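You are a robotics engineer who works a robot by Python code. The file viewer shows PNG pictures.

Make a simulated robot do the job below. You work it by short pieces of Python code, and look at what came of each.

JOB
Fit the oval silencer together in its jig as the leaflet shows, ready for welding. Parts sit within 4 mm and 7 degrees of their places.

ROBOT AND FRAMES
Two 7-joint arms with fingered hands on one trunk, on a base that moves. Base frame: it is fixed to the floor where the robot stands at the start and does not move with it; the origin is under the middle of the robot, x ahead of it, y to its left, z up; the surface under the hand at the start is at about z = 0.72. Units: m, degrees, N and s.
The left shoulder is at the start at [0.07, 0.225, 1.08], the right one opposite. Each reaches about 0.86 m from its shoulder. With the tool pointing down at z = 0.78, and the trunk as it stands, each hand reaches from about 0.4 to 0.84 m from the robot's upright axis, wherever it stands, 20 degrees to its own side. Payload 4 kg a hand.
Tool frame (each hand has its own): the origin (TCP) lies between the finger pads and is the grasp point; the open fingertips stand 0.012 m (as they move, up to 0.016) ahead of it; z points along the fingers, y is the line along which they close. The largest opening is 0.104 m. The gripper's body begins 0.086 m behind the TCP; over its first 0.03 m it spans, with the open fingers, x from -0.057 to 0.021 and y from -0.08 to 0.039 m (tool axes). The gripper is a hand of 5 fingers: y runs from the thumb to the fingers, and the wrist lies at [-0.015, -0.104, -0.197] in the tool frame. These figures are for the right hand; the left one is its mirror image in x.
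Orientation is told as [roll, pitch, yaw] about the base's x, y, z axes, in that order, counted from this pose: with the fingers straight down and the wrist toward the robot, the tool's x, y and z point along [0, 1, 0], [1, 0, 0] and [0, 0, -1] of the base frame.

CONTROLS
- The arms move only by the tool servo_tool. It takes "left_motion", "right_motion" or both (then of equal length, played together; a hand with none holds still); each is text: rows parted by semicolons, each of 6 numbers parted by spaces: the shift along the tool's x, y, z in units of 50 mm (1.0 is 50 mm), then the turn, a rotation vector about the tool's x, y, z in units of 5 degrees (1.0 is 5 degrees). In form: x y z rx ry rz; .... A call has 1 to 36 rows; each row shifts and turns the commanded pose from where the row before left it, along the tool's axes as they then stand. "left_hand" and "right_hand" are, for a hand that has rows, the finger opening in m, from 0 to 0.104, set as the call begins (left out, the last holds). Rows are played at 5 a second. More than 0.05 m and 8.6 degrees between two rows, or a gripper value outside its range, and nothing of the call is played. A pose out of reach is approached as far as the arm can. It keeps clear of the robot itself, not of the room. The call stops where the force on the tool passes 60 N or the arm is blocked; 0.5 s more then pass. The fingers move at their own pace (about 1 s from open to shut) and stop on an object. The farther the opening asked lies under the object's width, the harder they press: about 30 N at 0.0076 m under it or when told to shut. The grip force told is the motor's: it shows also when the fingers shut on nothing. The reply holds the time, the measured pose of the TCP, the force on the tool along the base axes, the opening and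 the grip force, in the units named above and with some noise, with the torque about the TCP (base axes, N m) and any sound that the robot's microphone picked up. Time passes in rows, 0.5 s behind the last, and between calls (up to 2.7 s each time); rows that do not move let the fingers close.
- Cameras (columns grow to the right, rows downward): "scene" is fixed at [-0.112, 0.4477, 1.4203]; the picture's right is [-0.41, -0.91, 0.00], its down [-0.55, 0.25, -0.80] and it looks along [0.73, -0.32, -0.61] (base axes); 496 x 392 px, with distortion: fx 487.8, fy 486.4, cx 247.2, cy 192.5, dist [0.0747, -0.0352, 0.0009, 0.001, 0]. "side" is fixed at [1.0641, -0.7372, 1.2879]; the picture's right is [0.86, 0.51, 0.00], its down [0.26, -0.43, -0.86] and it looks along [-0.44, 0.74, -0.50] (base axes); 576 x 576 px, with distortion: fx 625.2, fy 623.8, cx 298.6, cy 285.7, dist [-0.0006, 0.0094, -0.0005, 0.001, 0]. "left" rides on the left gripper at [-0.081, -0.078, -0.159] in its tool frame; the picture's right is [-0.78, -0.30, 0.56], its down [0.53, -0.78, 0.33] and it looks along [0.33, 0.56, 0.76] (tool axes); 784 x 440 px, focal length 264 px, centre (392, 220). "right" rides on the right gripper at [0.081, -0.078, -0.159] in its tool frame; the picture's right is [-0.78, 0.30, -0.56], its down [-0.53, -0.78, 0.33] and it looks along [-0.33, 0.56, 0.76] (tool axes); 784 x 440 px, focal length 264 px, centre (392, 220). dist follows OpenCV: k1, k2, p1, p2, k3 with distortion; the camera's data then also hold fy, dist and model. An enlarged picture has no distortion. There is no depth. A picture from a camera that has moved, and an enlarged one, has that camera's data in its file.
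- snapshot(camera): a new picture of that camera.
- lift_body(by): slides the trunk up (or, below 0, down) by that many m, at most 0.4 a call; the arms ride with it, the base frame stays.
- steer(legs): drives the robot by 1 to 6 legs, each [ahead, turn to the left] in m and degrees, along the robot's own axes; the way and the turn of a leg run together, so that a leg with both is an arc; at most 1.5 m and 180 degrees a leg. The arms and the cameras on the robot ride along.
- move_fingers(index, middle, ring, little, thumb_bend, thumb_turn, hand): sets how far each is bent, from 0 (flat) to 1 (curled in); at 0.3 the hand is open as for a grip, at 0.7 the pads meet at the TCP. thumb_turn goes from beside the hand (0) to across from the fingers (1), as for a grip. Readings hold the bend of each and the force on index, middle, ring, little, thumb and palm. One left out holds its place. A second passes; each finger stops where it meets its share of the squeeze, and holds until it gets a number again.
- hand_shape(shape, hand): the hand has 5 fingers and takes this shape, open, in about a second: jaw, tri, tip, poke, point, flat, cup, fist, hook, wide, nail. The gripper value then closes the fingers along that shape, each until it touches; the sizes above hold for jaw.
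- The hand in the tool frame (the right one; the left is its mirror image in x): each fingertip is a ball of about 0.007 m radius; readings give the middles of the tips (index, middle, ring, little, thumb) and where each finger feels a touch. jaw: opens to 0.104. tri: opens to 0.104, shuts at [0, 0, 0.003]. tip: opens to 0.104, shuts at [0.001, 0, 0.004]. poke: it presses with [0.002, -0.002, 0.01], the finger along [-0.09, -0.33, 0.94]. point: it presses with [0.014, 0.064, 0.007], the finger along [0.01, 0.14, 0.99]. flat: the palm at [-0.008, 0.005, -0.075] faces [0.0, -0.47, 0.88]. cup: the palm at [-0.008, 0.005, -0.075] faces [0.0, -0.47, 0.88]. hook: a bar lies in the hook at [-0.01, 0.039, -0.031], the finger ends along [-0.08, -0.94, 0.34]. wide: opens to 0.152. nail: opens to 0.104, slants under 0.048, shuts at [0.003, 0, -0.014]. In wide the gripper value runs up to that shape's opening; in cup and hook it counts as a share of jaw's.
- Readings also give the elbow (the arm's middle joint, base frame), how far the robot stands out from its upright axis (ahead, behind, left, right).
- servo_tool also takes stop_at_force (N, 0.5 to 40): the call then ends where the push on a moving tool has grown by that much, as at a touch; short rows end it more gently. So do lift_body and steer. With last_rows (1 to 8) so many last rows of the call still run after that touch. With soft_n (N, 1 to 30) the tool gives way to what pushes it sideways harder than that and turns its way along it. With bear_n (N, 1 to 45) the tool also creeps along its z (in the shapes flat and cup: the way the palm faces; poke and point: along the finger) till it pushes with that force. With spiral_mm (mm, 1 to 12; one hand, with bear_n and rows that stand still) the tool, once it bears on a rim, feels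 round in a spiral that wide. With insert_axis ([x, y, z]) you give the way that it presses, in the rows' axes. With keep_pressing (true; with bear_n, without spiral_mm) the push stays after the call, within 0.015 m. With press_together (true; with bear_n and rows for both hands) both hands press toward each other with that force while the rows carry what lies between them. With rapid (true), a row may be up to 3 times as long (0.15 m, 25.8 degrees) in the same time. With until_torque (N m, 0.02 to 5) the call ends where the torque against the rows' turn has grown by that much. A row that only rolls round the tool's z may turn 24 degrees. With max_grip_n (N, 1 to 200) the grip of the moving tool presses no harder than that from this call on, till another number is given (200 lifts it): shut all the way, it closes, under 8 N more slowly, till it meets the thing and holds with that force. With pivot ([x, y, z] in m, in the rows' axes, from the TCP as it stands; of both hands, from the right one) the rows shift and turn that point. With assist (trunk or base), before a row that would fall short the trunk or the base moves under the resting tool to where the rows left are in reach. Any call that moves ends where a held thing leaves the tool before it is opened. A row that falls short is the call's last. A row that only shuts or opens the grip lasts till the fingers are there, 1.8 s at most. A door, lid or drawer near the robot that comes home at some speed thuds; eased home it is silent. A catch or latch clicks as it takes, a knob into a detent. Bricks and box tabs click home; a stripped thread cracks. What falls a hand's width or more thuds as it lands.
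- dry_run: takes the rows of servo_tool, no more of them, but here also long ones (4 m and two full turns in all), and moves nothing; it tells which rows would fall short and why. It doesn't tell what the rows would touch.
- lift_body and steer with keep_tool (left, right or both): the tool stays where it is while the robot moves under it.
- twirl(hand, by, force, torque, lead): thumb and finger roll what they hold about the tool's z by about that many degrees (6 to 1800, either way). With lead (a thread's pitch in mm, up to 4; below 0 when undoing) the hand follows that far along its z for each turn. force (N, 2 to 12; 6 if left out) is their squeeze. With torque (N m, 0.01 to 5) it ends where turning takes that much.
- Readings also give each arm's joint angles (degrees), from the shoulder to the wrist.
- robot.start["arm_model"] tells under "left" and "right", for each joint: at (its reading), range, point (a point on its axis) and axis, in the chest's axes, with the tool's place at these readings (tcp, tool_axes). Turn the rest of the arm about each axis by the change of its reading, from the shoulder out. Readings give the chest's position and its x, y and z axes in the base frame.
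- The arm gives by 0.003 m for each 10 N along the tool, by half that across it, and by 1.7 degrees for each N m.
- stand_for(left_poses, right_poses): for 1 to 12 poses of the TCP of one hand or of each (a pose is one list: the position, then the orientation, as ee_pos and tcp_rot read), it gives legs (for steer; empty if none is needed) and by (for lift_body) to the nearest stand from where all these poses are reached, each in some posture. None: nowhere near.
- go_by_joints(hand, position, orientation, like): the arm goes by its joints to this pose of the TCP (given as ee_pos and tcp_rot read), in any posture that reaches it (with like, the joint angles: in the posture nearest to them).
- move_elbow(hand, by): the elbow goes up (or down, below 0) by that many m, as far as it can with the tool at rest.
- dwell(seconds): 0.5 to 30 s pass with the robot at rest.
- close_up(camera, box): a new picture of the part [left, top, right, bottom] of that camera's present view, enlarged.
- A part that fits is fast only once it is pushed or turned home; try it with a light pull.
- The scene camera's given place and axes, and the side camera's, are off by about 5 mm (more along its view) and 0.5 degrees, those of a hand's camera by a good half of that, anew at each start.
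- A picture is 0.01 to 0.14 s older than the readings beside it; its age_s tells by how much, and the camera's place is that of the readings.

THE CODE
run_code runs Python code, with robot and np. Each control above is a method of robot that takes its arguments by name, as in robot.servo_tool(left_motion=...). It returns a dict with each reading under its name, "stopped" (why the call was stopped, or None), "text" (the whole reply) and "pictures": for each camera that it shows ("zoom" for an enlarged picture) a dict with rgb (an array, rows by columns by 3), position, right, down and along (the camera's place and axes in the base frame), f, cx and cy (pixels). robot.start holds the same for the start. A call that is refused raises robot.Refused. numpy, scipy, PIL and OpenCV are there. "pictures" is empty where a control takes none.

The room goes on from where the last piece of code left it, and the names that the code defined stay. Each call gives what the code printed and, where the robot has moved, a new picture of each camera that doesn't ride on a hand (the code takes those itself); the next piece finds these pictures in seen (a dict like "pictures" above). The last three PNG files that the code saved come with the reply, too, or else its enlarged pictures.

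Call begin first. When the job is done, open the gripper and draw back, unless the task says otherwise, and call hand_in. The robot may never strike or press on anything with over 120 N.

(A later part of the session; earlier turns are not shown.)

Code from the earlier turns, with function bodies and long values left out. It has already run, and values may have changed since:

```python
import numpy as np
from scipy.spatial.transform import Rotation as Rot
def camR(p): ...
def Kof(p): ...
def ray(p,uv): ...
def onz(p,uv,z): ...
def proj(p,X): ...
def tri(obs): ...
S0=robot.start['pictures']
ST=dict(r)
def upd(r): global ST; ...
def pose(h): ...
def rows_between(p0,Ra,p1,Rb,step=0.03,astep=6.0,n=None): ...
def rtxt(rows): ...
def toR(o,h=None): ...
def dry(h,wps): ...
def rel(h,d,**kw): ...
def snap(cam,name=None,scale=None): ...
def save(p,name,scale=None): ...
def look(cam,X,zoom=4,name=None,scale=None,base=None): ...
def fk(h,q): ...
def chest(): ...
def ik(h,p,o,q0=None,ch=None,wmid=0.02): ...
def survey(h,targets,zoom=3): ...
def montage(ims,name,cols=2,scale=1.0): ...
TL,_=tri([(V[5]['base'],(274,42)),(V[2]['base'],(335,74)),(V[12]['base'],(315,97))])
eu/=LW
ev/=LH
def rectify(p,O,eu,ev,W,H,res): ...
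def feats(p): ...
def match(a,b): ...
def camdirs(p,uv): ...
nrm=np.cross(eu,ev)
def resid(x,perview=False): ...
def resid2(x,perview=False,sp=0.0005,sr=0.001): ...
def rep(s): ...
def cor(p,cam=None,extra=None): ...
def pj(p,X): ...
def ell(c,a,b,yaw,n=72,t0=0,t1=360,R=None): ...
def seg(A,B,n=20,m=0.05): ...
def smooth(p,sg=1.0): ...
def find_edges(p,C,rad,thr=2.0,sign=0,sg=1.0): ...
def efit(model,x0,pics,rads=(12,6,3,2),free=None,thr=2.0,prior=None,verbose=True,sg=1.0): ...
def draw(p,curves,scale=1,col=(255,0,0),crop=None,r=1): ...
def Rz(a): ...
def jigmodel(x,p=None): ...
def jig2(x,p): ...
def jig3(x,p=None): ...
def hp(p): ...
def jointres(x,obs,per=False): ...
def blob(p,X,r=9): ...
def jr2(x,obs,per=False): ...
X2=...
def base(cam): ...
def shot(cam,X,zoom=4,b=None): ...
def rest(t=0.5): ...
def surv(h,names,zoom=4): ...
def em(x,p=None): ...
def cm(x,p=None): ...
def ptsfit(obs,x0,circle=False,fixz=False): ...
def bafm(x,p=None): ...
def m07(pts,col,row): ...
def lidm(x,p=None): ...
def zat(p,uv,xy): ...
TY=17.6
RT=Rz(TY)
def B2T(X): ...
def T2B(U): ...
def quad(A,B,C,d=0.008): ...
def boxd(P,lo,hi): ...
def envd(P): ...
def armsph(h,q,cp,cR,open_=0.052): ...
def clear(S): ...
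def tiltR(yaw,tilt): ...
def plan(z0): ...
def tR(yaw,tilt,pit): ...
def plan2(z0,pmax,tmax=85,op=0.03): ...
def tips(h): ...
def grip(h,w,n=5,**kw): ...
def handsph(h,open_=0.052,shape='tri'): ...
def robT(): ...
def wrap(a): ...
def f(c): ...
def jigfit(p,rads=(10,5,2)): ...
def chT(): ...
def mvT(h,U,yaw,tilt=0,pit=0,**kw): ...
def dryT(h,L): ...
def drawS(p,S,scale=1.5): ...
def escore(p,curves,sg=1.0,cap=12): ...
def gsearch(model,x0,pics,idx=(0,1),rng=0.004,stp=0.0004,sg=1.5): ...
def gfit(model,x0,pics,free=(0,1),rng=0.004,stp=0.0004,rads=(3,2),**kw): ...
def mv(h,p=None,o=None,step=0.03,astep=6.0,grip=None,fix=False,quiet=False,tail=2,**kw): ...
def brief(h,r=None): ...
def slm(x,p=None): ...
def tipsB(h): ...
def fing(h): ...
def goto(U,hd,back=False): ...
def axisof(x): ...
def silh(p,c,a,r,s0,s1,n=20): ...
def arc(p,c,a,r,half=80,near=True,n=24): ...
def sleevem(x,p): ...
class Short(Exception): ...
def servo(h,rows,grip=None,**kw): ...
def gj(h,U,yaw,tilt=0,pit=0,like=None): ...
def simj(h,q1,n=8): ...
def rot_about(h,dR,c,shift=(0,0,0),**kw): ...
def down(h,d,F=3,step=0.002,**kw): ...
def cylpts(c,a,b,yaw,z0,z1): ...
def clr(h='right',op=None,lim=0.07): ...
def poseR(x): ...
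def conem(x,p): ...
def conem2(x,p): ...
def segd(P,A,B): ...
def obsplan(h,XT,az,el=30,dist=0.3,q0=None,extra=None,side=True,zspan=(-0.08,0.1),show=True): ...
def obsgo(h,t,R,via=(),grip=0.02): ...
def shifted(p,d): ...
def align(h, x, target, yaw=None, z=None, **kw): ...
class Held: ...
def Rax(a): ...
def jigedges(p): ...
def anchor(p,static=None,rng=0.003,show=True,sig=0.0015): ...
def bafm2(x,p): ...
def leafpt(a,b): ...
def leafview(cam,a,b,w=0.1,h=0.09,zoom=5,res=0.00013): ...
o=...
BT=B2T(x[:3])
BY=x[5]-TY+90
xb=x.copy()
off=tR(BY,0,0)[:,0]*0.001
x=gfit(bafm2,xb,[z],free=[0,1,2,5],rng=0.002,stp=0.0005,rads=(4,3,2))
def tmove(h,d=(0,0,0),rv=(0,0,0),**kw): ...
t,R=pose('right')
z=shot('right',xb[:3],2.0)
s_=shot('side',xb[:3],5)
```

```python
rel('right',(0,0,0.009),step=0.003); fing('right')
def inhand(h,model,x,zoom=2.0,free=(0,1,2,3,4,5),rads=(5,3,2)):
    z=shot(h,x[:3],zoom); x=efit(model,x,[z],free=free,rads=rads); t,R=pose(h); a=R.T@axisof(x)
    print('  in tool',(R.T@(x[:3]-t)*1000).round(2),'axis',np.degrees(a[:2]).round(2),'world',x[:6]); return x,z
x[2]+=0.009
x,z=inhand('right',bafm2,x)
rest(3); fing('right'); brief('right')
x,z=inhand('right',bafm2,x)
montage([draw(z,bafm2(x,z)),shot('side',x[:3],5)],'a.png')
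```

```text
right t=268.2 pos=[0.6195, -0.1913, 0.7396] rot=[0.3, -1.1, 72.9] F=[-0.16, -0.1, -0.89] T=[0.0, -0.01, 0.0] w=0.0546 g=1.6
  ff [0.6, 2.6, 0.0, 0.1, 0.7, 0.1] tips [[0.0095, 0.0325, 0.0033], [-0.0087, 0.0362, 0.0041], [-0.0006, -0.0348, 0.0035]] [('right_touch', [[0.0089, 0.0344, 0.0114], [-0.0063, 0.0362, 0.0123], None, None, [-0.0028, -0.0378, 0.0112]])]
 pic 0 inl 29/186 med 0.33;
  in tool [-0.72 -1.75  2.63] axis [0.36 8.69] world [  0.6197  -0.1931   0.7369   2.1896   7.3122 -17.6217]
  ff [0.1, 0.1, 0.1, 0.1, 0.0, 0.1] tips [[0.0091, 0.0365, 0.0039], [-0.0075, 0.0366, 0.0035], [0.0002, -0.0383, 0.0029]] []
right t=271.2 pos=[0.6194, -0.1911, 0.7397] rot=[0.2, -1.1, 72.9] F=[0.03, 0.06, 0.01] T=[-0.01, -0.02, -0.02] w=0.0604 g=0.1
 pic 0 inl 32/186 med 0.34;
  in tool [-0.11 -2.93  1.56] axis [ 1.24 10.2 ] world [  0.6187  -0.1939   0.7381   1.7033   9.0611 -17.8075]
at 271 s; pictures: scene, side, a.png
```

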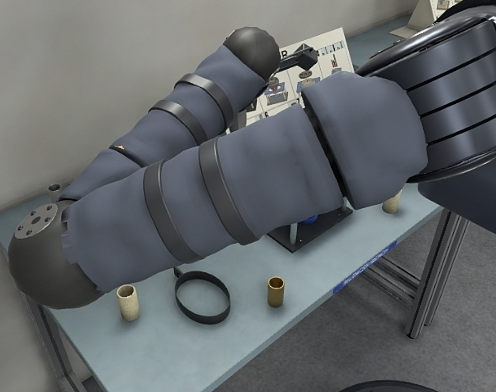

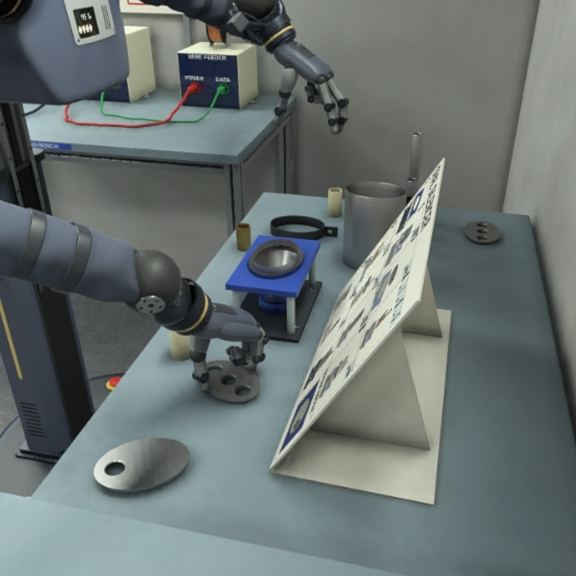

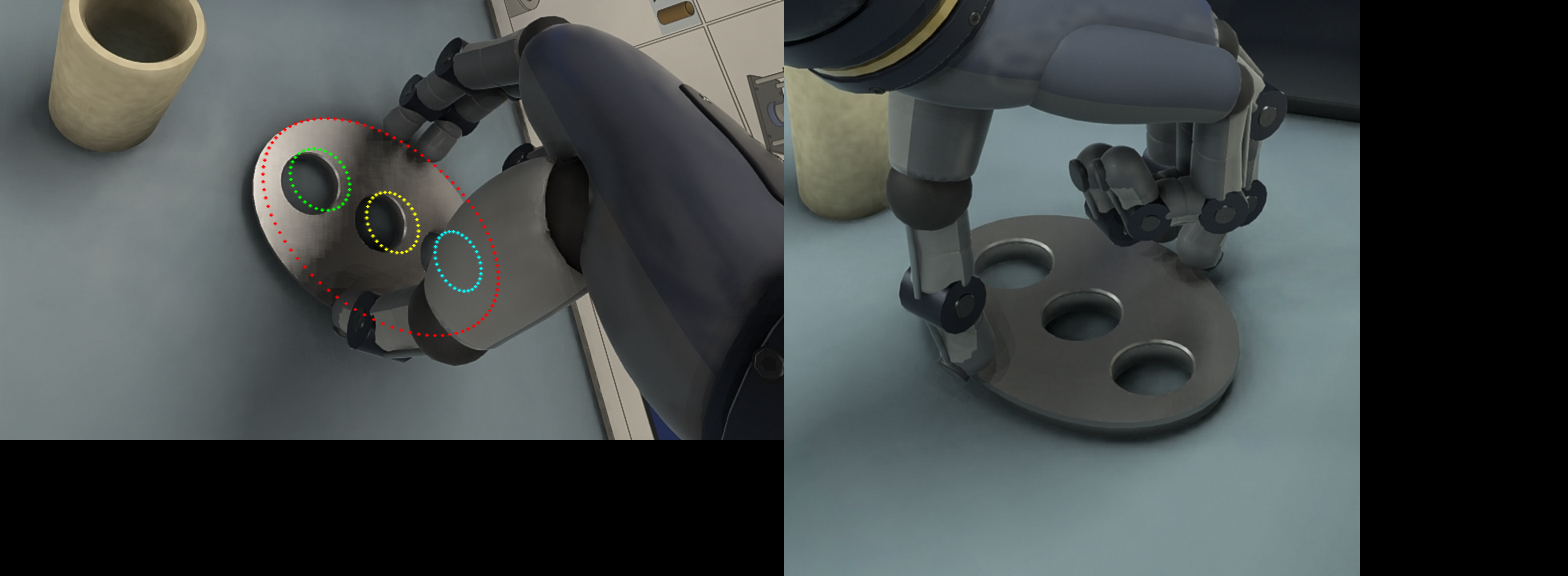

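```python
grip('right',0.084,4); rel('right',(0,0,0.004),quiet=True)
x=gfit(bafm2,xb,[shot('right',xb[:3],2.0)],free=[0,1,5],rng=0.004,stp=0.0005,rads=(4,3,2)); print(x[:6])
BY=x[5]-TY+90; R=RT@tR(BY,0,-1.0)
mv('right',np.r_[x[:2],0.738]+R@np.array([0.001,0,0]),R,fix=True)
down('right',0.010,2.0,step=0.0015)
r=servo('right',[np.zeros(6)]*8,bear_n=10); brief('right'); fing('right')
r=servo('right',[np.zeros(6)]*10,0.05,bear_n=10,max_grip_n=18); brief('right'); fing('right')
z=shot('right',xb[:3],2.0); s_=shot('side',xb[:3],7)
montage([draw(z,bafm2(x,z)+[tipsB('right')]),s_],'a.png')
```

```text
pic 0 inl 92/186 med 0.28;
[  0.6202  -0.1923   0.7287   0.       0.     -16.0689]
right t=275.3 pos=[0.6191, -0.1915, 0.7375] rot=[0.0, -1.0, 74.2] F=[-0.32, -0.03, -0.02] T=[-0.01, 0.03, 0.0] w=0.0846 g=0.0
right t=277.3 pos=[0.6194, -0.1909, 0.7314] rot=[0.0, -0.9, 74.3] F=[-0.1, -0.1, 0.9] T=[-0.04, 0.04, 0.01] w=0.0844 g=0.1 STOPPED: stopped in row 7 (right hand): the force on the tool changed by as much as was asked; the commanded pose now lies on the row's line, as far along as the tool got | stopped in row 7 (right hand): the force on the tool changed by as much as was asked; the commanded pose now lies on the row's line, as far along as the tool got
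right t=279.1 pos=[0.6194, -0.1911, 0.7313] rot=[-0.2, -0.9, 74.3] F=[-0.79, -0.17, 9.28] T=[-0.12, -0.01, 0.04] w=0.0844 g=0.0
  ff [0.1, 4.0, 0.0, 0.1, 5.5, 0.0] tips [[0.0089, 0.0494, 0.0034], [-0.0087, 0.0489, 0.004], [0.0002, -0.0496, 0.0034]] [('right_touch', [None, [-0.01, 0.0498, 0.0117], None, None, [0.0029, -0.0565, 0.0101]])]
right t=281.2 pos=[0.6202, -0.1923, 0.7317] rot=[-0.2, -0.6, 74.2] F=[-0.41, -1.44, 10.22] T=[-0.24, 0.09, 0.0] w=0.0683 g=18.1
  ff [8.9, 8.4, 0.1, 0.0, 22.4, 0.0] tips [[0.0092, 0.0381, 0.0043], [-0.0096, 0.0394, 0.0042], [0.0006, -0.0446, 0.0028]] [('right_touch', [[0.0097, 0.0342, 0.0058], [-0.0086, 0.0336, 0.0062], None, None, [0.0008, -0.0432, 0.0055]])]
at 281 s; pictures: scene, side, a.png
```

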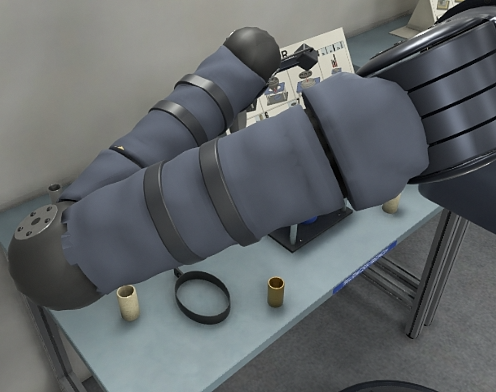

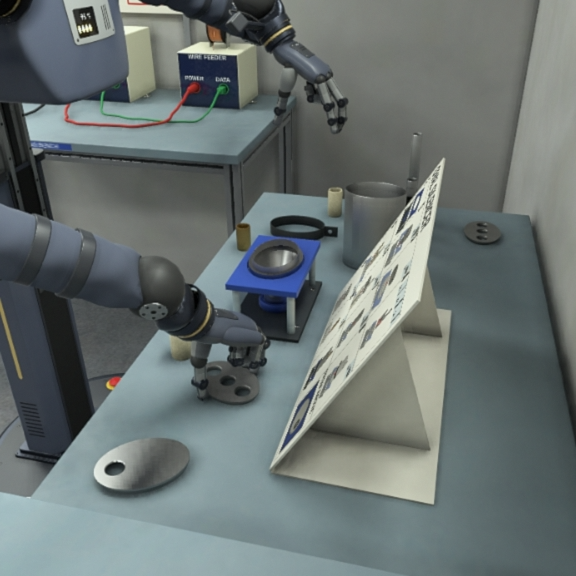

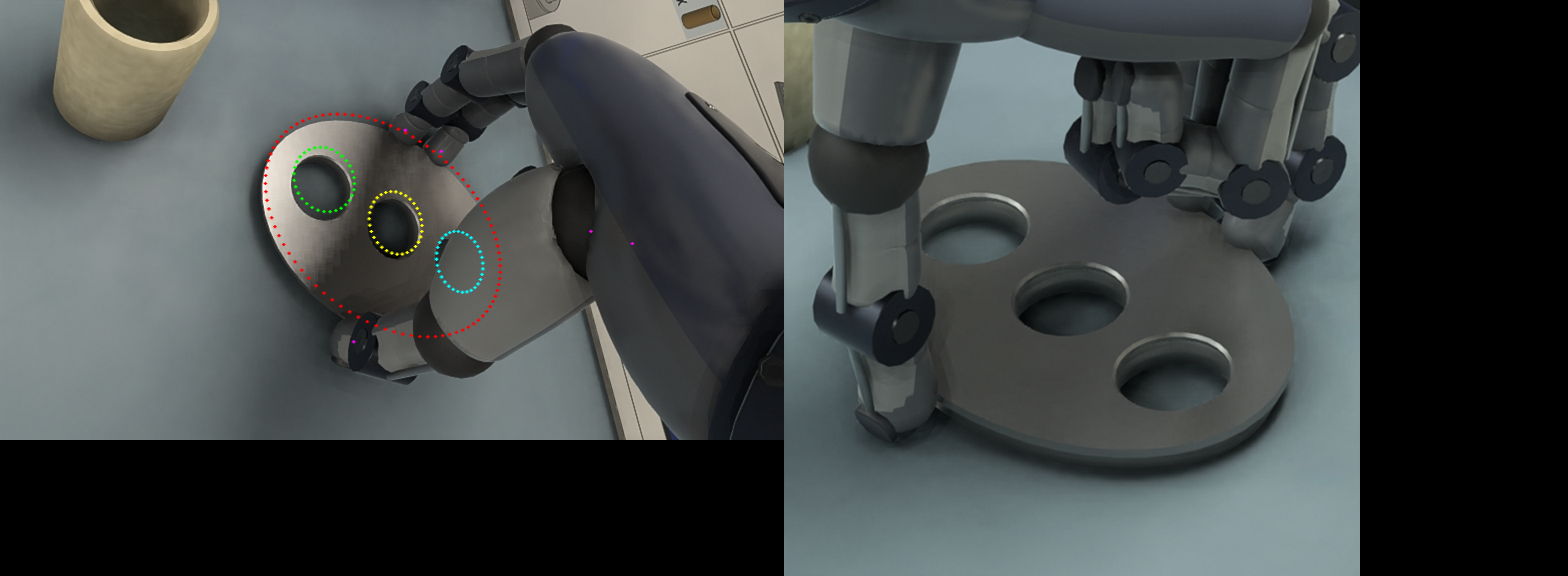

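```python
def fing(h):
    T=ST.get(h+'_touch') or [None]*5; P=tips(h)
    print('  ff',ST[h+'_finger forces'],'bend',ST[h+'_bend'],' '.join('%s%s/%s'%('IMRLT'[i],(P[i]*1000).round(1).tolist(),None if T[i] is None else (np.array(T[i])*1000).round(1).tolist()) for i in range(5) if i in (0,1,4) or T[i] is not None))
for i in range(7):
    r=servo('right',[np.array([0,0,-0.02,0,0,0]),np.zeros(6),np.zeros(6)]); brief('right'); fing('right')
    if ST['right_grip_force']<8: break
save(shot('side',xb[:3],7),'a.png')
```

```text
right t=281.9 pos=[0.6203, -0.1924, 0.7318] rot=[-0.2, -0.7, 74.2] F=[-0.41, -1.32, 6.91] T=[-0.2, 0.06, -0.01] w=0.0682 g=18.1
  ff [8.8, 8.4, 0.0, 0.0, 21.2, 0.0] bend [0.46, 0.46, 1.0, 1.0, 0.42, 0.99] I[9.2, 38.1, 4.3]/[9.0, 33.6, 3.5] M[-9.6, 39.4, 4.2]/[-8.9, 34.3, 4.9] T[0.6, -44.6, 2.8]/[0.9, -43.0, 4.8]
right t=282.6 pos=[0.6202, -0.1925, 0.7319] rot=[-0.1, -0.7, 74.2] F=[-0.02, -1.04, 4.32] T=[-0.2, 0.06, 0.0] w=0.0682 g=17.8
  ff [8.9, 7.5, 0.1, 0.1, 20.1, 0.0] bend [0.46, 0.46, 1.0, 1.0, 0.42, 0.99] I[9.2, 38.1, 4.3]/[9.2, 33.9, 3.9] M[-9.6, 39.4, 4.2]/[-9.1, 34.1, 4.9] T[0.6, -44.6, 2.8]/[1.3, -41.5, 5.4]
right t=283.3 pos=[0.6199, -0.1925, 0.7319] rot=[0.0, -0.8, 74.2] F=[0.12, -0.46, 3.27] T=[-0.15, 0.0, 0.01] w=0.0682 g=17.9
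  ff [9.1, 7.1, 0.1, 0.0, 19.1, 0.0] bend [0.46, 0.46, 1.0, 1.0, 0.42, 0.99] I[9.2, 38.1, 4.3]/[9.0, 34.3, 4.6] M[-9.6, 39.4, 4.2]/[-7.7, 33.6, 4.2] T[0.6, -44.6, 2.8]/[0.0, -42.1, 4.3]
right t=284.0 pos=[0.6198, -0.1925, 0.7319] rot=[0.0, -0.8, 74.2] F=[-0.07, -0.08, 2.83] T=[-0.13, 0.04, 0.02] w=0.0682 g=17.9
  ff [9.1, 7.4, 0.0, 0.0, 19.3, 0.0] bend [0.46, 0.46, 1.0, 1.0, 0.42, 0.99] I[9.2, 38.1, 4.3]/[9.4, 34.1, 3.8] M[-9.6, 39.4, 4.2]/[-7.9, 34.1, 3.7] T[0.6, -44.6, 2.8]/[0.3, -41.7, 3.8]
right t=284.9 pos=[0.6188, -0.1928, 0.7319] rot=[0.1, -0.9, 74.3] F=[0.19, -0.48, 0.98] T=[-0.03, -0.01, 0.03] w=0.0683 g=18.2
  ff [9.6, 7.0, 0.0, 0.0, 17.6, 0.0] bend [0.46, 0.45, 1.0, 1.0, 0.42, 0.99] I[9.2, 38.1, 4.3]/[8.7, 34.0, 4.0] M[-9.6, 39.4, 4.2]/[-8.0, 34.0, 4.7] T[0.6, -44.6, 2.8]/[-1.0, -40.2, 4.0]
right t=285.9 pos=[0.6204, -0.1904, 0.7372] rot=[-0.1, -0.6, 74.1] F=[-0.78, -0.68, 9.15] T=[-0.31, 0.12, -0.11] w=0.0538 g=17.4
  ff [9.1, 11.6, 0.0, 0.0, 23.0, 0.0] bend [0.5, 0.48, 1.0, 1.0, 0.5, 0.99] I[8.4, 32.4, 4.1]/[9.0, 35.1, 11.1] M[-8.3, 36.6, 3.9]/[-6.0, 35.7, 11.4] T[1.8, -35.7, 3.7]/[0.1, -36.0, 10.9]
right t=286.7 pos=[0.6206, -0.1902, 0.7373] rot=[-0.1, -0.6, 74.0] F=[-1.22, 0.99, 8.78] T=[-0.3, 0.12, -0.11] w=0.0535 g=13.3
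  ff [7.7, 10.5, 0.1, 0.0, 19.3, 0.0] bend [0.5, 0.48, 1.0, 1.0, 0.5, 0.99] I[9.6, 32.5, 4.2]/[9.1, 33.4, 11.0] M[-8.3, 36.6, 3.9]/[-6.0, 34.9, 11.4] T[2.0, -35.4, 2.2]/[-0.1, -36.2, 10.0]
at 287 s; pictures: scene, side, a.png
```

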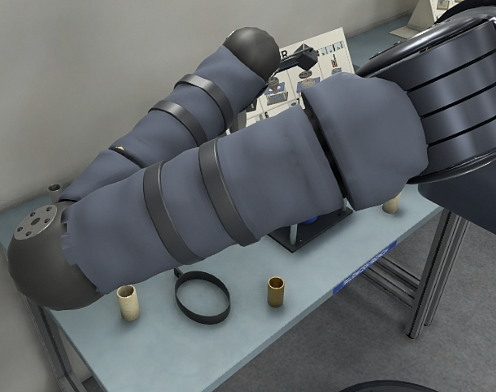

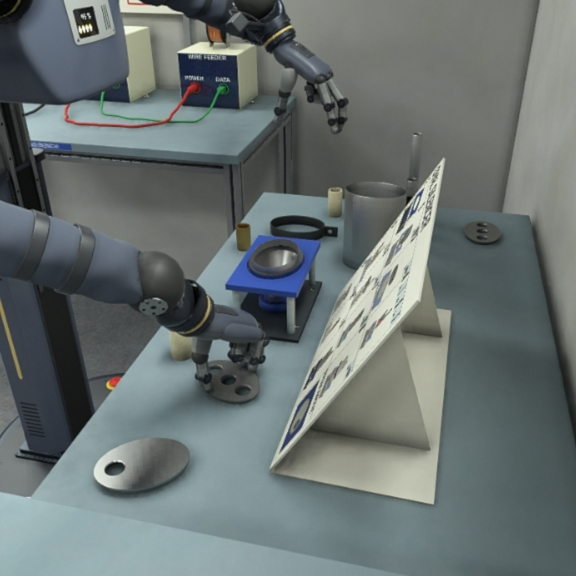

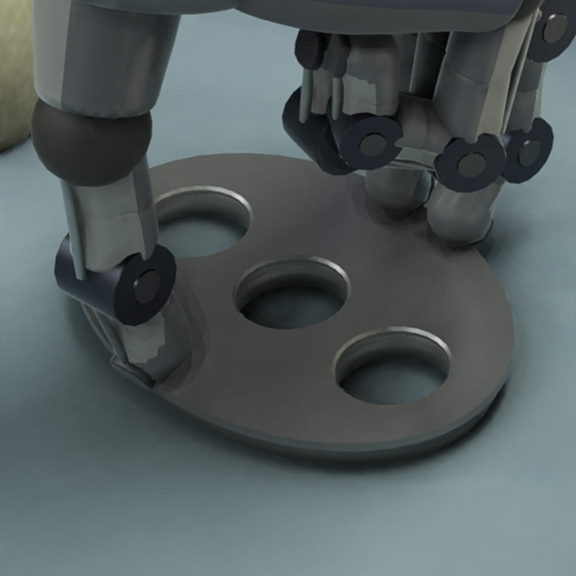

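```python
rel('right',(0,0,0.006),step=0.003,grip=0.06,quiet=True)
mvT('right',(0.53,-0.36,0.86),20,grip=0.074); clr()
mvT('right',(0.53,-0.33,0.90),-15,fix=True); clr()
t,R=pose('right'); d=t-S0['side']['position']; print('view dir in tool',R.T@d/np.linalg.norm(d))
mvT('right',(0.53,-0.33,0.92),15,-28,fix=True); clr()
t,R=pose('right'); d=t-S0['side']['position']; print('view dir in tool',R.T@d/np.linalg.norm(d))
o=[]
for w in (0.104,0.074):
    grip('right',w,5); fing('right'); T=tipsB('right')
    o+=[draw(shot('side',T[4]-R[:,2]*0.01,12),[T],r=2),draw(shot('side',T[1]-R[:,2]*0.01,12),[T],r=2)]
montage(o,'a.png',2)
```

```text
right t=289.6 pos=[0.6142, -0.1843, 0.8588] rot=[0.0, -0.2, 37.4] F=[-0.1, -0.34, 0.12] T=[-0.02, -0.02, -0.03] w=0.0757 g=0.0
  T [ 0.5297 -0.3614  0.8588] elbow [ 0.24 -0.64  1.14] q [18, 74, -50, 129, 32, -47, 45] {}
right t=292.7 pos=[0.6035, -0.153, 0.9012] rot=[0.4, -0.1, 2.4] F=[-0.4, -0.05, 0.35] T=[0.01, -0.01, 0.04] w=0.0757 g=0.0
  T [ 0.529  -0.3283  0.9012] elbow [ 0.28 -0.59  1.06] q [22, 56, -48, 138, 17, -91, 77] {}
view dir in tool [ 0.7159 -0.5205  0.4653]
right t=296.0 pos=[0.6048, -0.1543, 0.9198] rot=[-28.2, 0.1, 32.7] F=[0.08, 0.27, 0.22] T=[-0.02, 0.0, -0.02] w=0.0757 g=0.1
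  T [ 0.5298 -0.33    0.9198] elbow [ 0.32 -0.58  1.06] q [33, 53, -63, 140, 8, -99, 44] {}
view dir in tool [ 0.9959 -0.0857 -0.0296]
  ff [0.0, 0.0, 0.1, 0.0, 0.0, 0.0] bend [0.3, 0.3, 0.95, 0.96, 0.33, 0.97] I[8.7, 58.4, 3.5]/None M[-9.2, 58.6, 4.1]/None T[-0.8, -59.8, 1.9]/None
  ff [0.0, 0.1, 0.1, 0.0, 0.0, 0.1] bend [0.41, 0.42, 0.95, 0.96, 0.44, 0.99] I[8.7, 43.9, 4.7]/None M[-9.0, 44.8, 3.4]/None T[0.2, -45.5, 3.2]/None
at 300 s; pictures: scene, side, a.png
```

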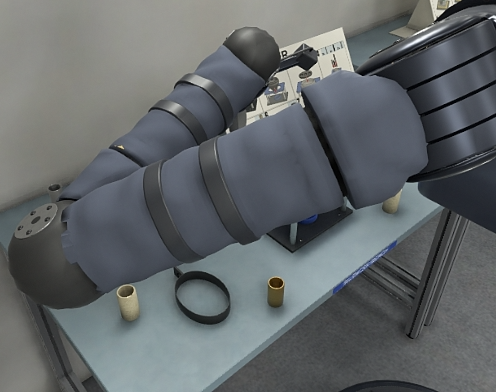

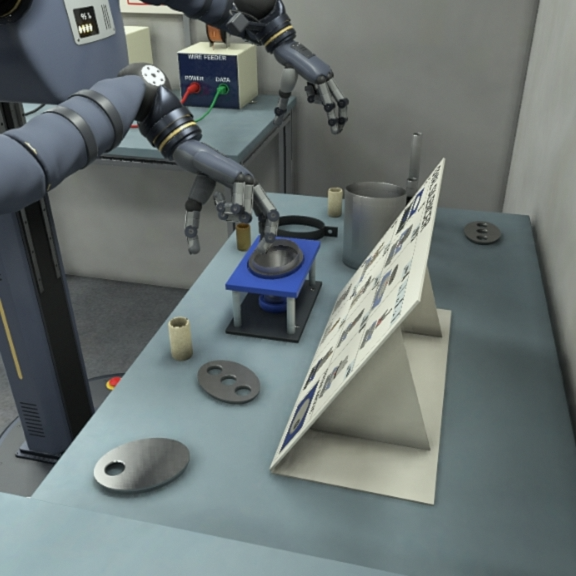

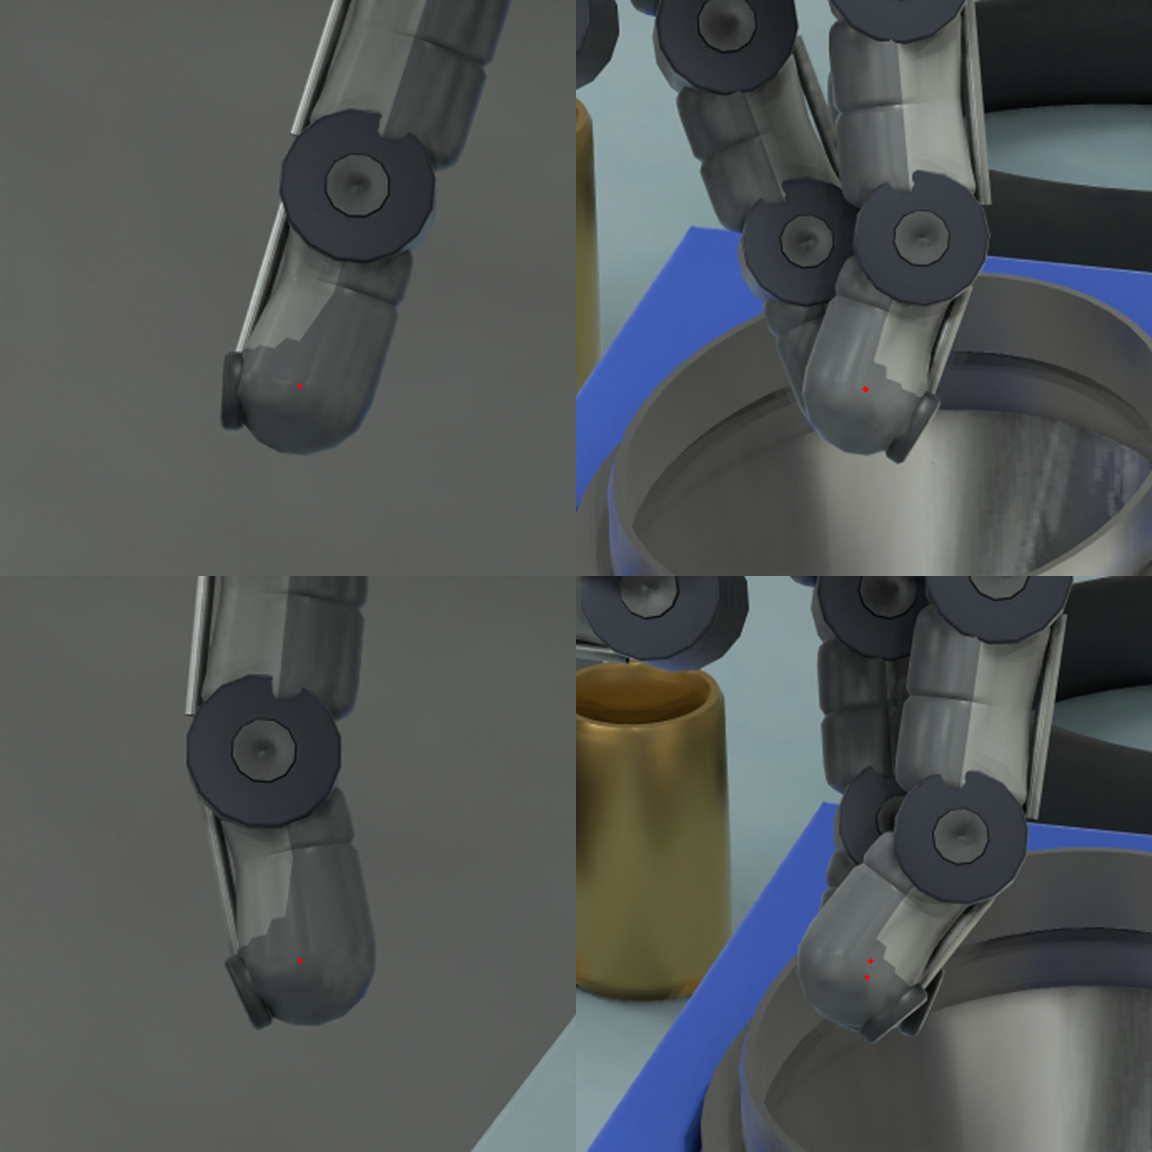

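```python
def baffle_pre(h,x,yawoff=90,pit=-1.0,op=0.084,dx=0.001,z=0.738,flip=0):
    BY=wrap(x[5]-TY+yawoff); R=RT@tR(BY,0,pit)
    mv(h,np.r_[x[:2],z]+R@np.array([dx,0,0]),R,fix=True,grip=op,step=0.015)
mvT('right',(0.53,-0.37,0.85),50,grip=0.086); clr()
z=shot('right',xb[:3],3); x=gfit(bafm2,xb,[z],free=[0,1,5],rng=0.005,stp=0.0005,rads=(4,3,2)); print(x[:6]); xb=x.copy()
baffle_pre('right',xb,z=0.76); baffle_pre('right',xb)
down('right',0.010,2.0,step=0.0015)
r=servo('right',[np.zeros(6)]*4,bear_n=3); brief('right'); fing('right')
r=servo('right',[np.zeros(6)]*12,0.0,bear_n=3,max_grip_n=6); brief('right'); fing('right')
r=servo('right',[np.array([0,0,-0.1,0,0,0])]*2+[np.zeros(6)]*3); brief('right'); fing('right')
montage([shot('side',xb[:3],7),shot('right',xb[:3],2)],'a.png')
```

```text
right t=302.5 pos=[0.6178, -0.1919, 0.8502] rot=[-0.1, 0.1, 67.6] F=[-0.18, 0.05, 0.07] T=[0.01, 0.02, 0.0] w=0.0840 g=0.0
  T [ 0.5309 -0.3697  0.8502] elbow [ 0.25 -0.64  1.16] q [33, 77, -64, 118, 74, -33, -13] {}
 pic 0 inl 165/186 med 0.35;
[  0.6198  -0.1917   0.7287   0.       0.     -14.9653]
right t=305.9 pos=[0.6178, -0.1919, 0.7603] rot=[0.0, -1.1, 75.5] F=[0.14, -0.12, -0.03] T=[0.0, 0.06, 0.0] w=0.0822 g=0.0
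right t=308.4 pos=[0.6194, -0.191, 0.738] rot=[0.0, -1.2, 74.9] F=[0.71, -0.01, 0.16] T=[-0.02, 0.02, -0.01] w=0.0822 g=0.0
right t=310.6 pos=[0.618, -0.1915, 0.732] rot=[0.1, -1.0, 74.9] F=[0.2, 0.7, 0.6] T=[-0.08, 0.03, 0.0] w=0.0863 g=0.0 STOPPED: stopped in row 7 (right hand): the force on the tool changed by as much as was asked; the commanded pose now lies on the row's line, as far along as the tool got | stopped in row 7 (right hand): the force on the tool changed by as much as was asked; the commanded pose now lies on the row's line, as far along as the tool got
right t=311.5 pos=[0.6189, -0.1925, 0.7306] rot=[0.0, -1.0, 74.8] F=[-0.2, 0.5, 2.2] T=[-0.07, 0.02, 0.01] w=0.0822 g=0.1
  ff [0.1, 0.6, 0.1, 0.0, 2.2, 0.1] bend [0.37, 0.38, 0.95, 0.96, 0.39, 0.98] I[8.9, 49.4, 3.6]/None M[-8.7, 48.9, 3.9]/[-13.4, 49.7, 11.6] T[0.2, -49.0, 3.0]/[2.9, -56.6, 9.8]
right t=314.1 pos=[0.6187, -0.1915, 0.7318] rot=[0.0, -1.1, 75.0] F=[-0.42, -0.55, 3.36] T=[-0.11, 0.06, 0.02] w=0.0678 g=6.1
  ff [2.5, 3.3, 0.0, 0.0, 8.2, 0.0] bend [0.44, 0.44, 1.0, 1.0, 0.44, 0.99] I[7.9, 40.7, 3.9]/[8.2, 34.4, 4.5] M[-8.7, 41.2, 3.6]/[-8.8, 35.9, 4.6] T[-0.1, -44.0, 2.7]/[1.4, -42.0, 6.1]
right t=315.3 pos=[0.6186, -0.193, 0.7408] rot=[0.0, -1.3, 75.0] F=[-0.18, -0.04, -0.29] T=[0.02, 0.03, 0.03] w=0.0415 g=0.0 STOPPED: stopped in row 4 (right hand): the held thing left the tool; the commanded pose is now the measured one | stopped in row 4 (right hand): the held thing left the tool; the commanded pose is now the measured one
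  ff [0.0, 0.0, 0.0, 0.1, 0.0, 0.1] bend [0.54, 0.54, 0.96, 0.96, 0.54, 1.0] I[9.2, 26.5, 4.0]/None M[-9.4, 27.2, 4.2]/None T[0.3, -26.1, 3.5]/None
at 316 s; pictures: scene, side, a.png
```

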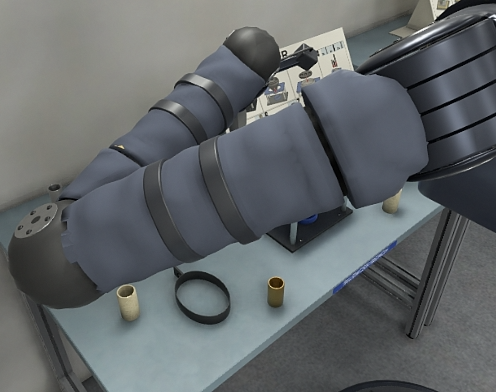

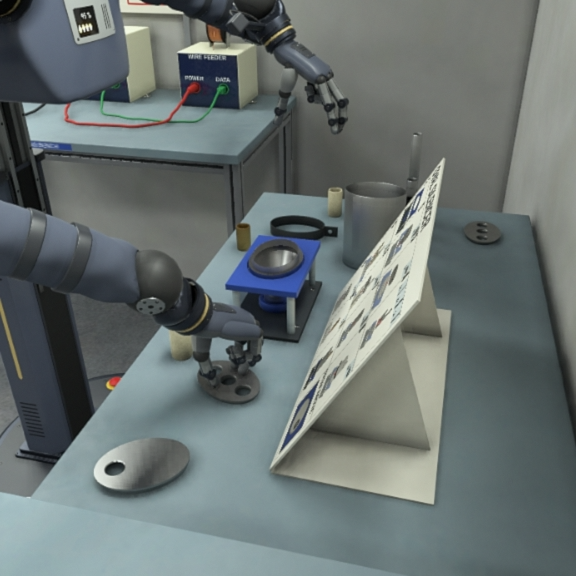

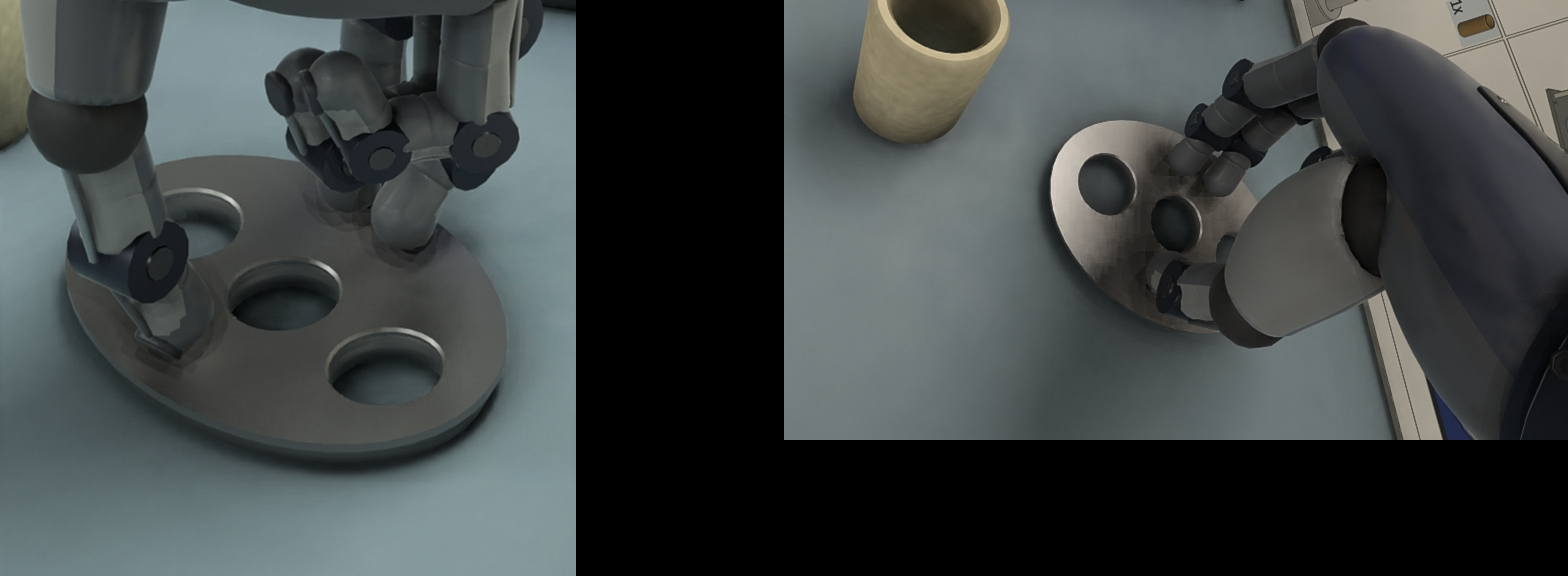

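```python
rel('right',(0,0,0.01),step=0.005,grip=0.06,quiet=True)
mvT('right',(0.53,-0.36,0.86),30,grip=0.1,quiet=True)
mvT('right',(0.53,-0.33,0.92),15,-28,fix=True); clr()
t,R=pose('right'); o=[]
def mf(h,**k): return upd(robot.move_fingers(hand=h,**k))
for fb,tb in ((0.25,0.36),(0.2,0.39),(0.15,0.42),(0.1,0.46)):
    mf('right',index=fb,middle=fb,thumb_bend=tb); fing('right'); T=tipsB('right')
    o+=[draw(shot('side',T[4]-R[:,2]*0.01,12),[T],r=2),draw(shot('side',T[1]-R[:,2]*0.01,12),[T],r=2)]
montage(o[0::2]+o[1::2],'a.png',4,0.8)
```

```text
right t=322.5 pos=[0.6055, -0.154, 0.9191] rot=[-28.5, -0.1, 32.4] F=[0.3, -0.21, -0.34] T=[-0.01, 0.02, -0.01] w=0.0969 g=0.0
  T [ 0.5306 -0.3299  0.9191] elbow [ 0.32 -0.57  1.06] q [32, 52, -62, 140, 7, -100, 43] {}
  ff [0.0, 0.0, 0.0, 0.0, 0.0, 0.0] bend [0.3, 0.25, 0.95, 0.96, 0.37, 0.97] I[6.9, 58.3, 3.1]/None M[-10.7, 67.1, 3.1]/None T[0.2, -52.2, 3.6]/None
  ff [0.0, 0.1, 0.0, 0.0, 0.0, 0.1] bend [0.25, 0.21, 0.95, 0.96, 0.44, 0.97] I[7.9, 67.9, -2.6]/None M[-11.1, 74.9, 1.2]/None T[1.5, -49.2, 3.1]/None
  ff [0.0, 0.0, 0.1, 0.0, 0.0, 0.0] bend [0.15, 0.15, 0.95, 0.96, 0.49, 0.97] I[9.3, 78.6, -6.7]/None M[-11.3, 83.7, -3.7]/None T[1.9, -46.8, 3.3]/None
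  ff [0.0, 0.0, 0.0, 0.0, 0.0, 0.0] bend [0.15, 0.1, 0.95, 0.96, 0.46, 0.97] I[9.3, 78.6, -6.7]/None M[-11.1, 92.1, -7.3]/None T[2.0, -42.9, 4.5]/None
at 328 s; pictures: scene, side, a.png
```

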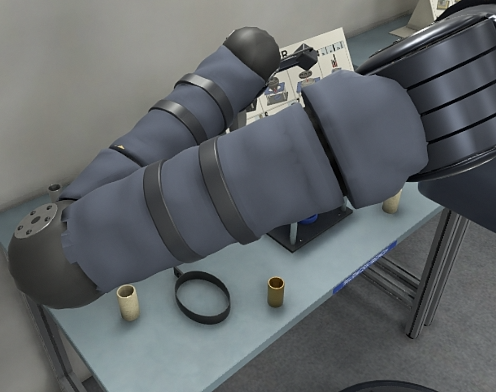

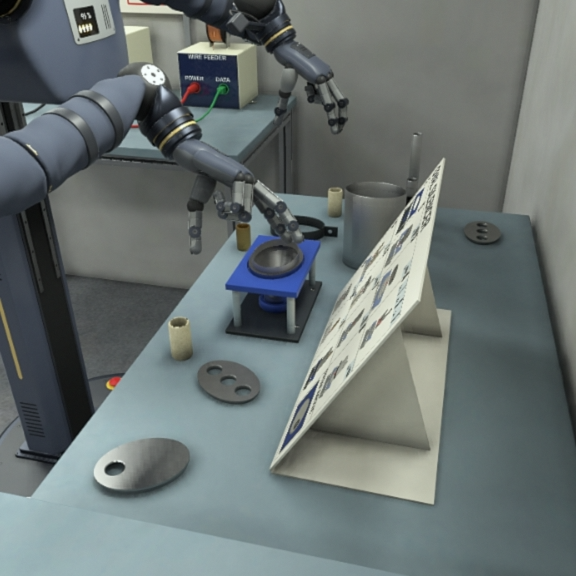

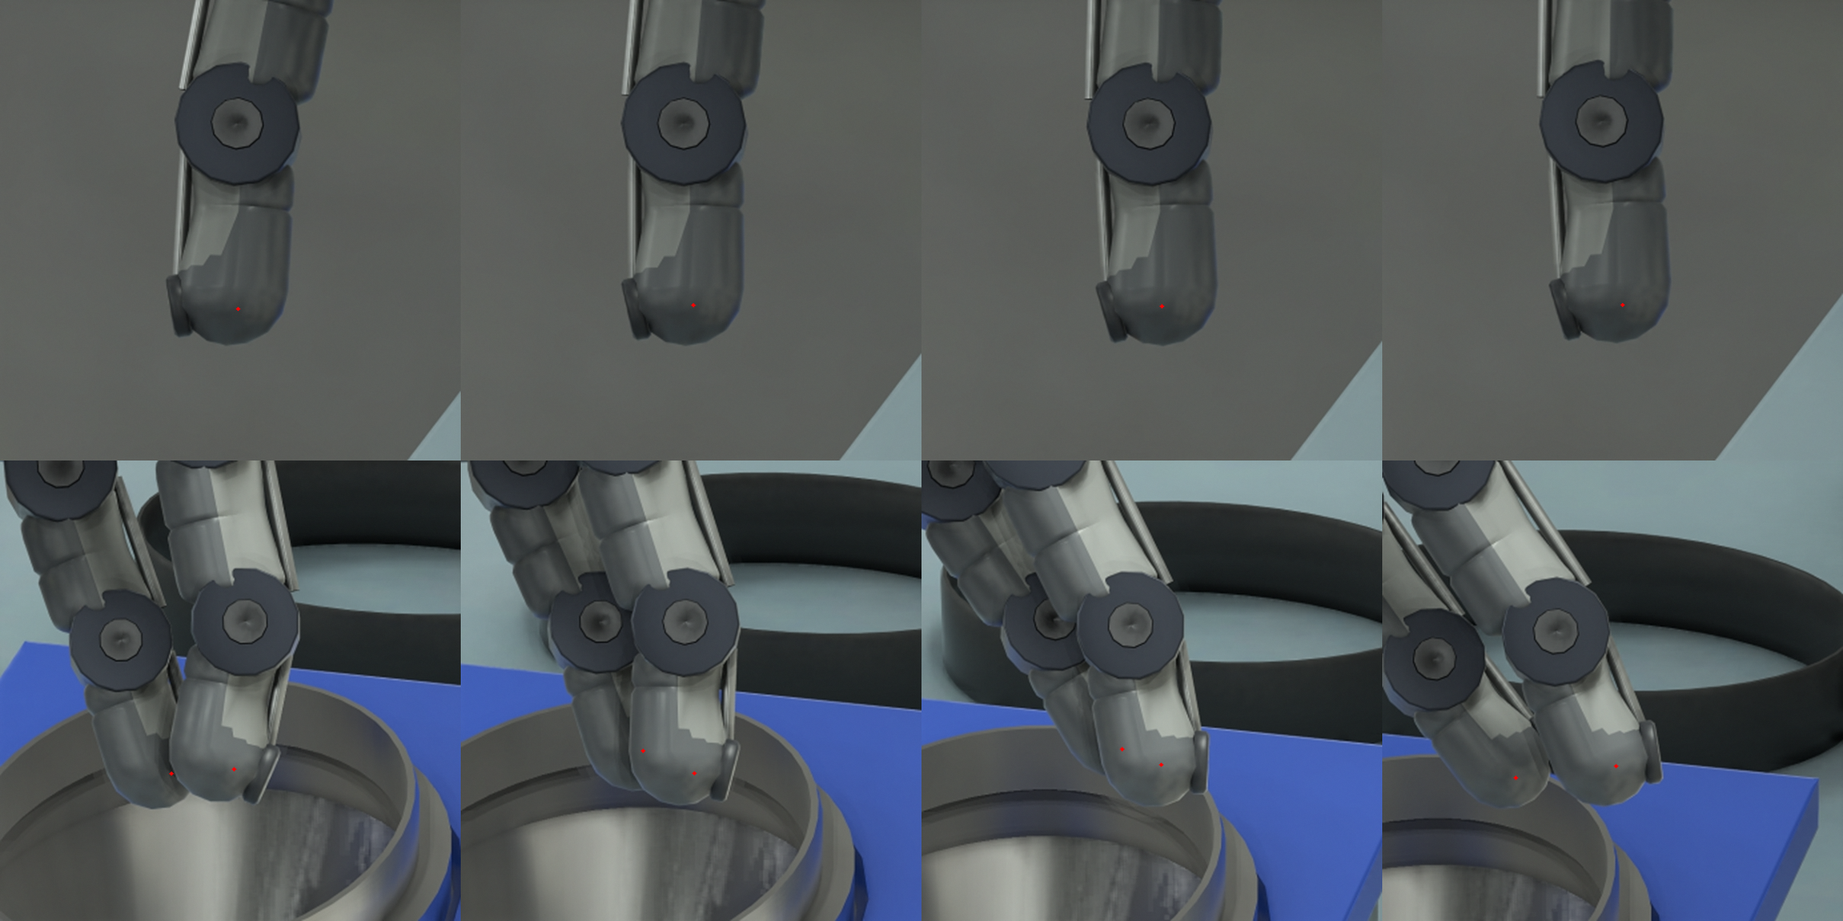

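```python
upd(robot.hand_shape(shape='tip',hand='right')); grip('right',0.074,5); fing('right'); T=tipsB('right')
o=[draw(shot('side',T[4]-R[:,2]*0.01,12),[T],r=2),draw(shot('side',T[0]-R[:,2]*0.01,12),[T],r=2)]
mvT('right',(0.53,-0.37,0.85),50,grip=0.085); clr()
z=shot('right',xb[:3],3); x=gfit(bafm2,xb,[z],free=[0,1,5],rng=0.005,stp=0.0005,rads=(4,3,2)); print(x[:6]); xb=x.copy()
baffle_pre('right',xb,z=0.76,pit=-0.3,op=0.085); baffle_pre('right',xb,pit=-0.3,op=0.085)
down('right',0.010,2.0,step=0.0015)
r=servo('right',[np.zeros(6)]*5,bear_n=5); brief('right'); fing('right')
z=shot('right',xb[:3],2); x=gfit(bafm2,xb,[z],free=[0,1,2,5],rng=0.002,stp=0.0005,rads=(4,3,2)); t,R=pose('right'); print(x[:6],'in tool',R.T@(x[:3]-t))
montage(o+[shot('side',xb[:3],7),draw(z,bafm2(x,z)+[tipsB('right')])],'a.png')
```

```text
ff [0.0, 0.0, 0.0, 0.1, 0.0, 0.1] bend [0.41, 0.93, 0.95, 0.96, 0.41, 0.99] I[-0.3, 44.3, 3.7]/None M[-9.3, -3.9, -46.9]/None T[-0.4, -45.0, 2.6]/None
right t=332.1 pos=[0.6163, -0.192, 0.8514] rot=[0.2, -0.2, 67.9] F=[-0.33, -0.23, -0.25] T=[0.0, -0.01, -0.01] w=0.0878 g=0.0
  T [ 0.5294 -0.3694  0.8514] elbow [ 0.25 -0.64  1.16] q [31, 77, -62, 118, 74, -33, -13] {}
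 pic 0 inl 162/186 med 0.35;
[  0.6198  -0.1916   0.7287   0.       0.     -14.6877]
right t=335.4 pos=[0.6181, -0.1903, 0.7599] rot=[-0.1, 0.1, 75.6] F=[-0.36, -0.14, -0.39] T=[-0.01, -0.01, 0.0] w=0.0878 g=0.0
right t=337.7 pos=[0.6193, -0.1918, 0.7382] rot=[0.5, -0.1, 75.4] F=[0.11, 0.37, -0.03] T=[-0.01, -0.01, 0.0] w=0.0878 g=0.1
right t=339.9 pos=[0.6187, -0.1909, 0.7315] rot=[0.4, -0.2, 75.5] F=[0.7, -0.7, 2.8] T=[0.04, 0.02, 0.0] w=0.0820 g=6.4 STOPPED: stopped in row 7 (right hand): the force on the tool changed by as much as was asked; the commanded pose now lies on the row's line, as far along as the tool got | stopped in row 7 (right hand): the force on the tool changed by as much as was asked; the commanded pose now lies on the row's line, as far along as the tool got
right t=341.1 pos=[0.6187, -0.1908, 0.732] rot=[0.4, -0.1, 75.5] F=[0.05, 0.0, 3.6] T=[-0.02, -0.01, 0.0] w=0.0829 g=0.2
  ff [2.3, 0.0, 0.1, 0.0, 2.6, 0.1] bend [0.38, 0.94, 0.96, 0.97, 0.38, 0.98] I[0.1, 48.0, 4.2]/[2.7, 52.7, 11.6] M[-8.7, -4.1, -49.3]/None T[0.5, -47.5, 3.5]/[3.9, -54.4, 11.5]
 pic 0 inl 84/186 med 0.19;
[  0.6203  -0.1913   0.7308   0.       0.     -14.8075] in tool [-0.0017 -0.0001  0.0012]
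at 341 s; pictures: scene, side, a.png
```

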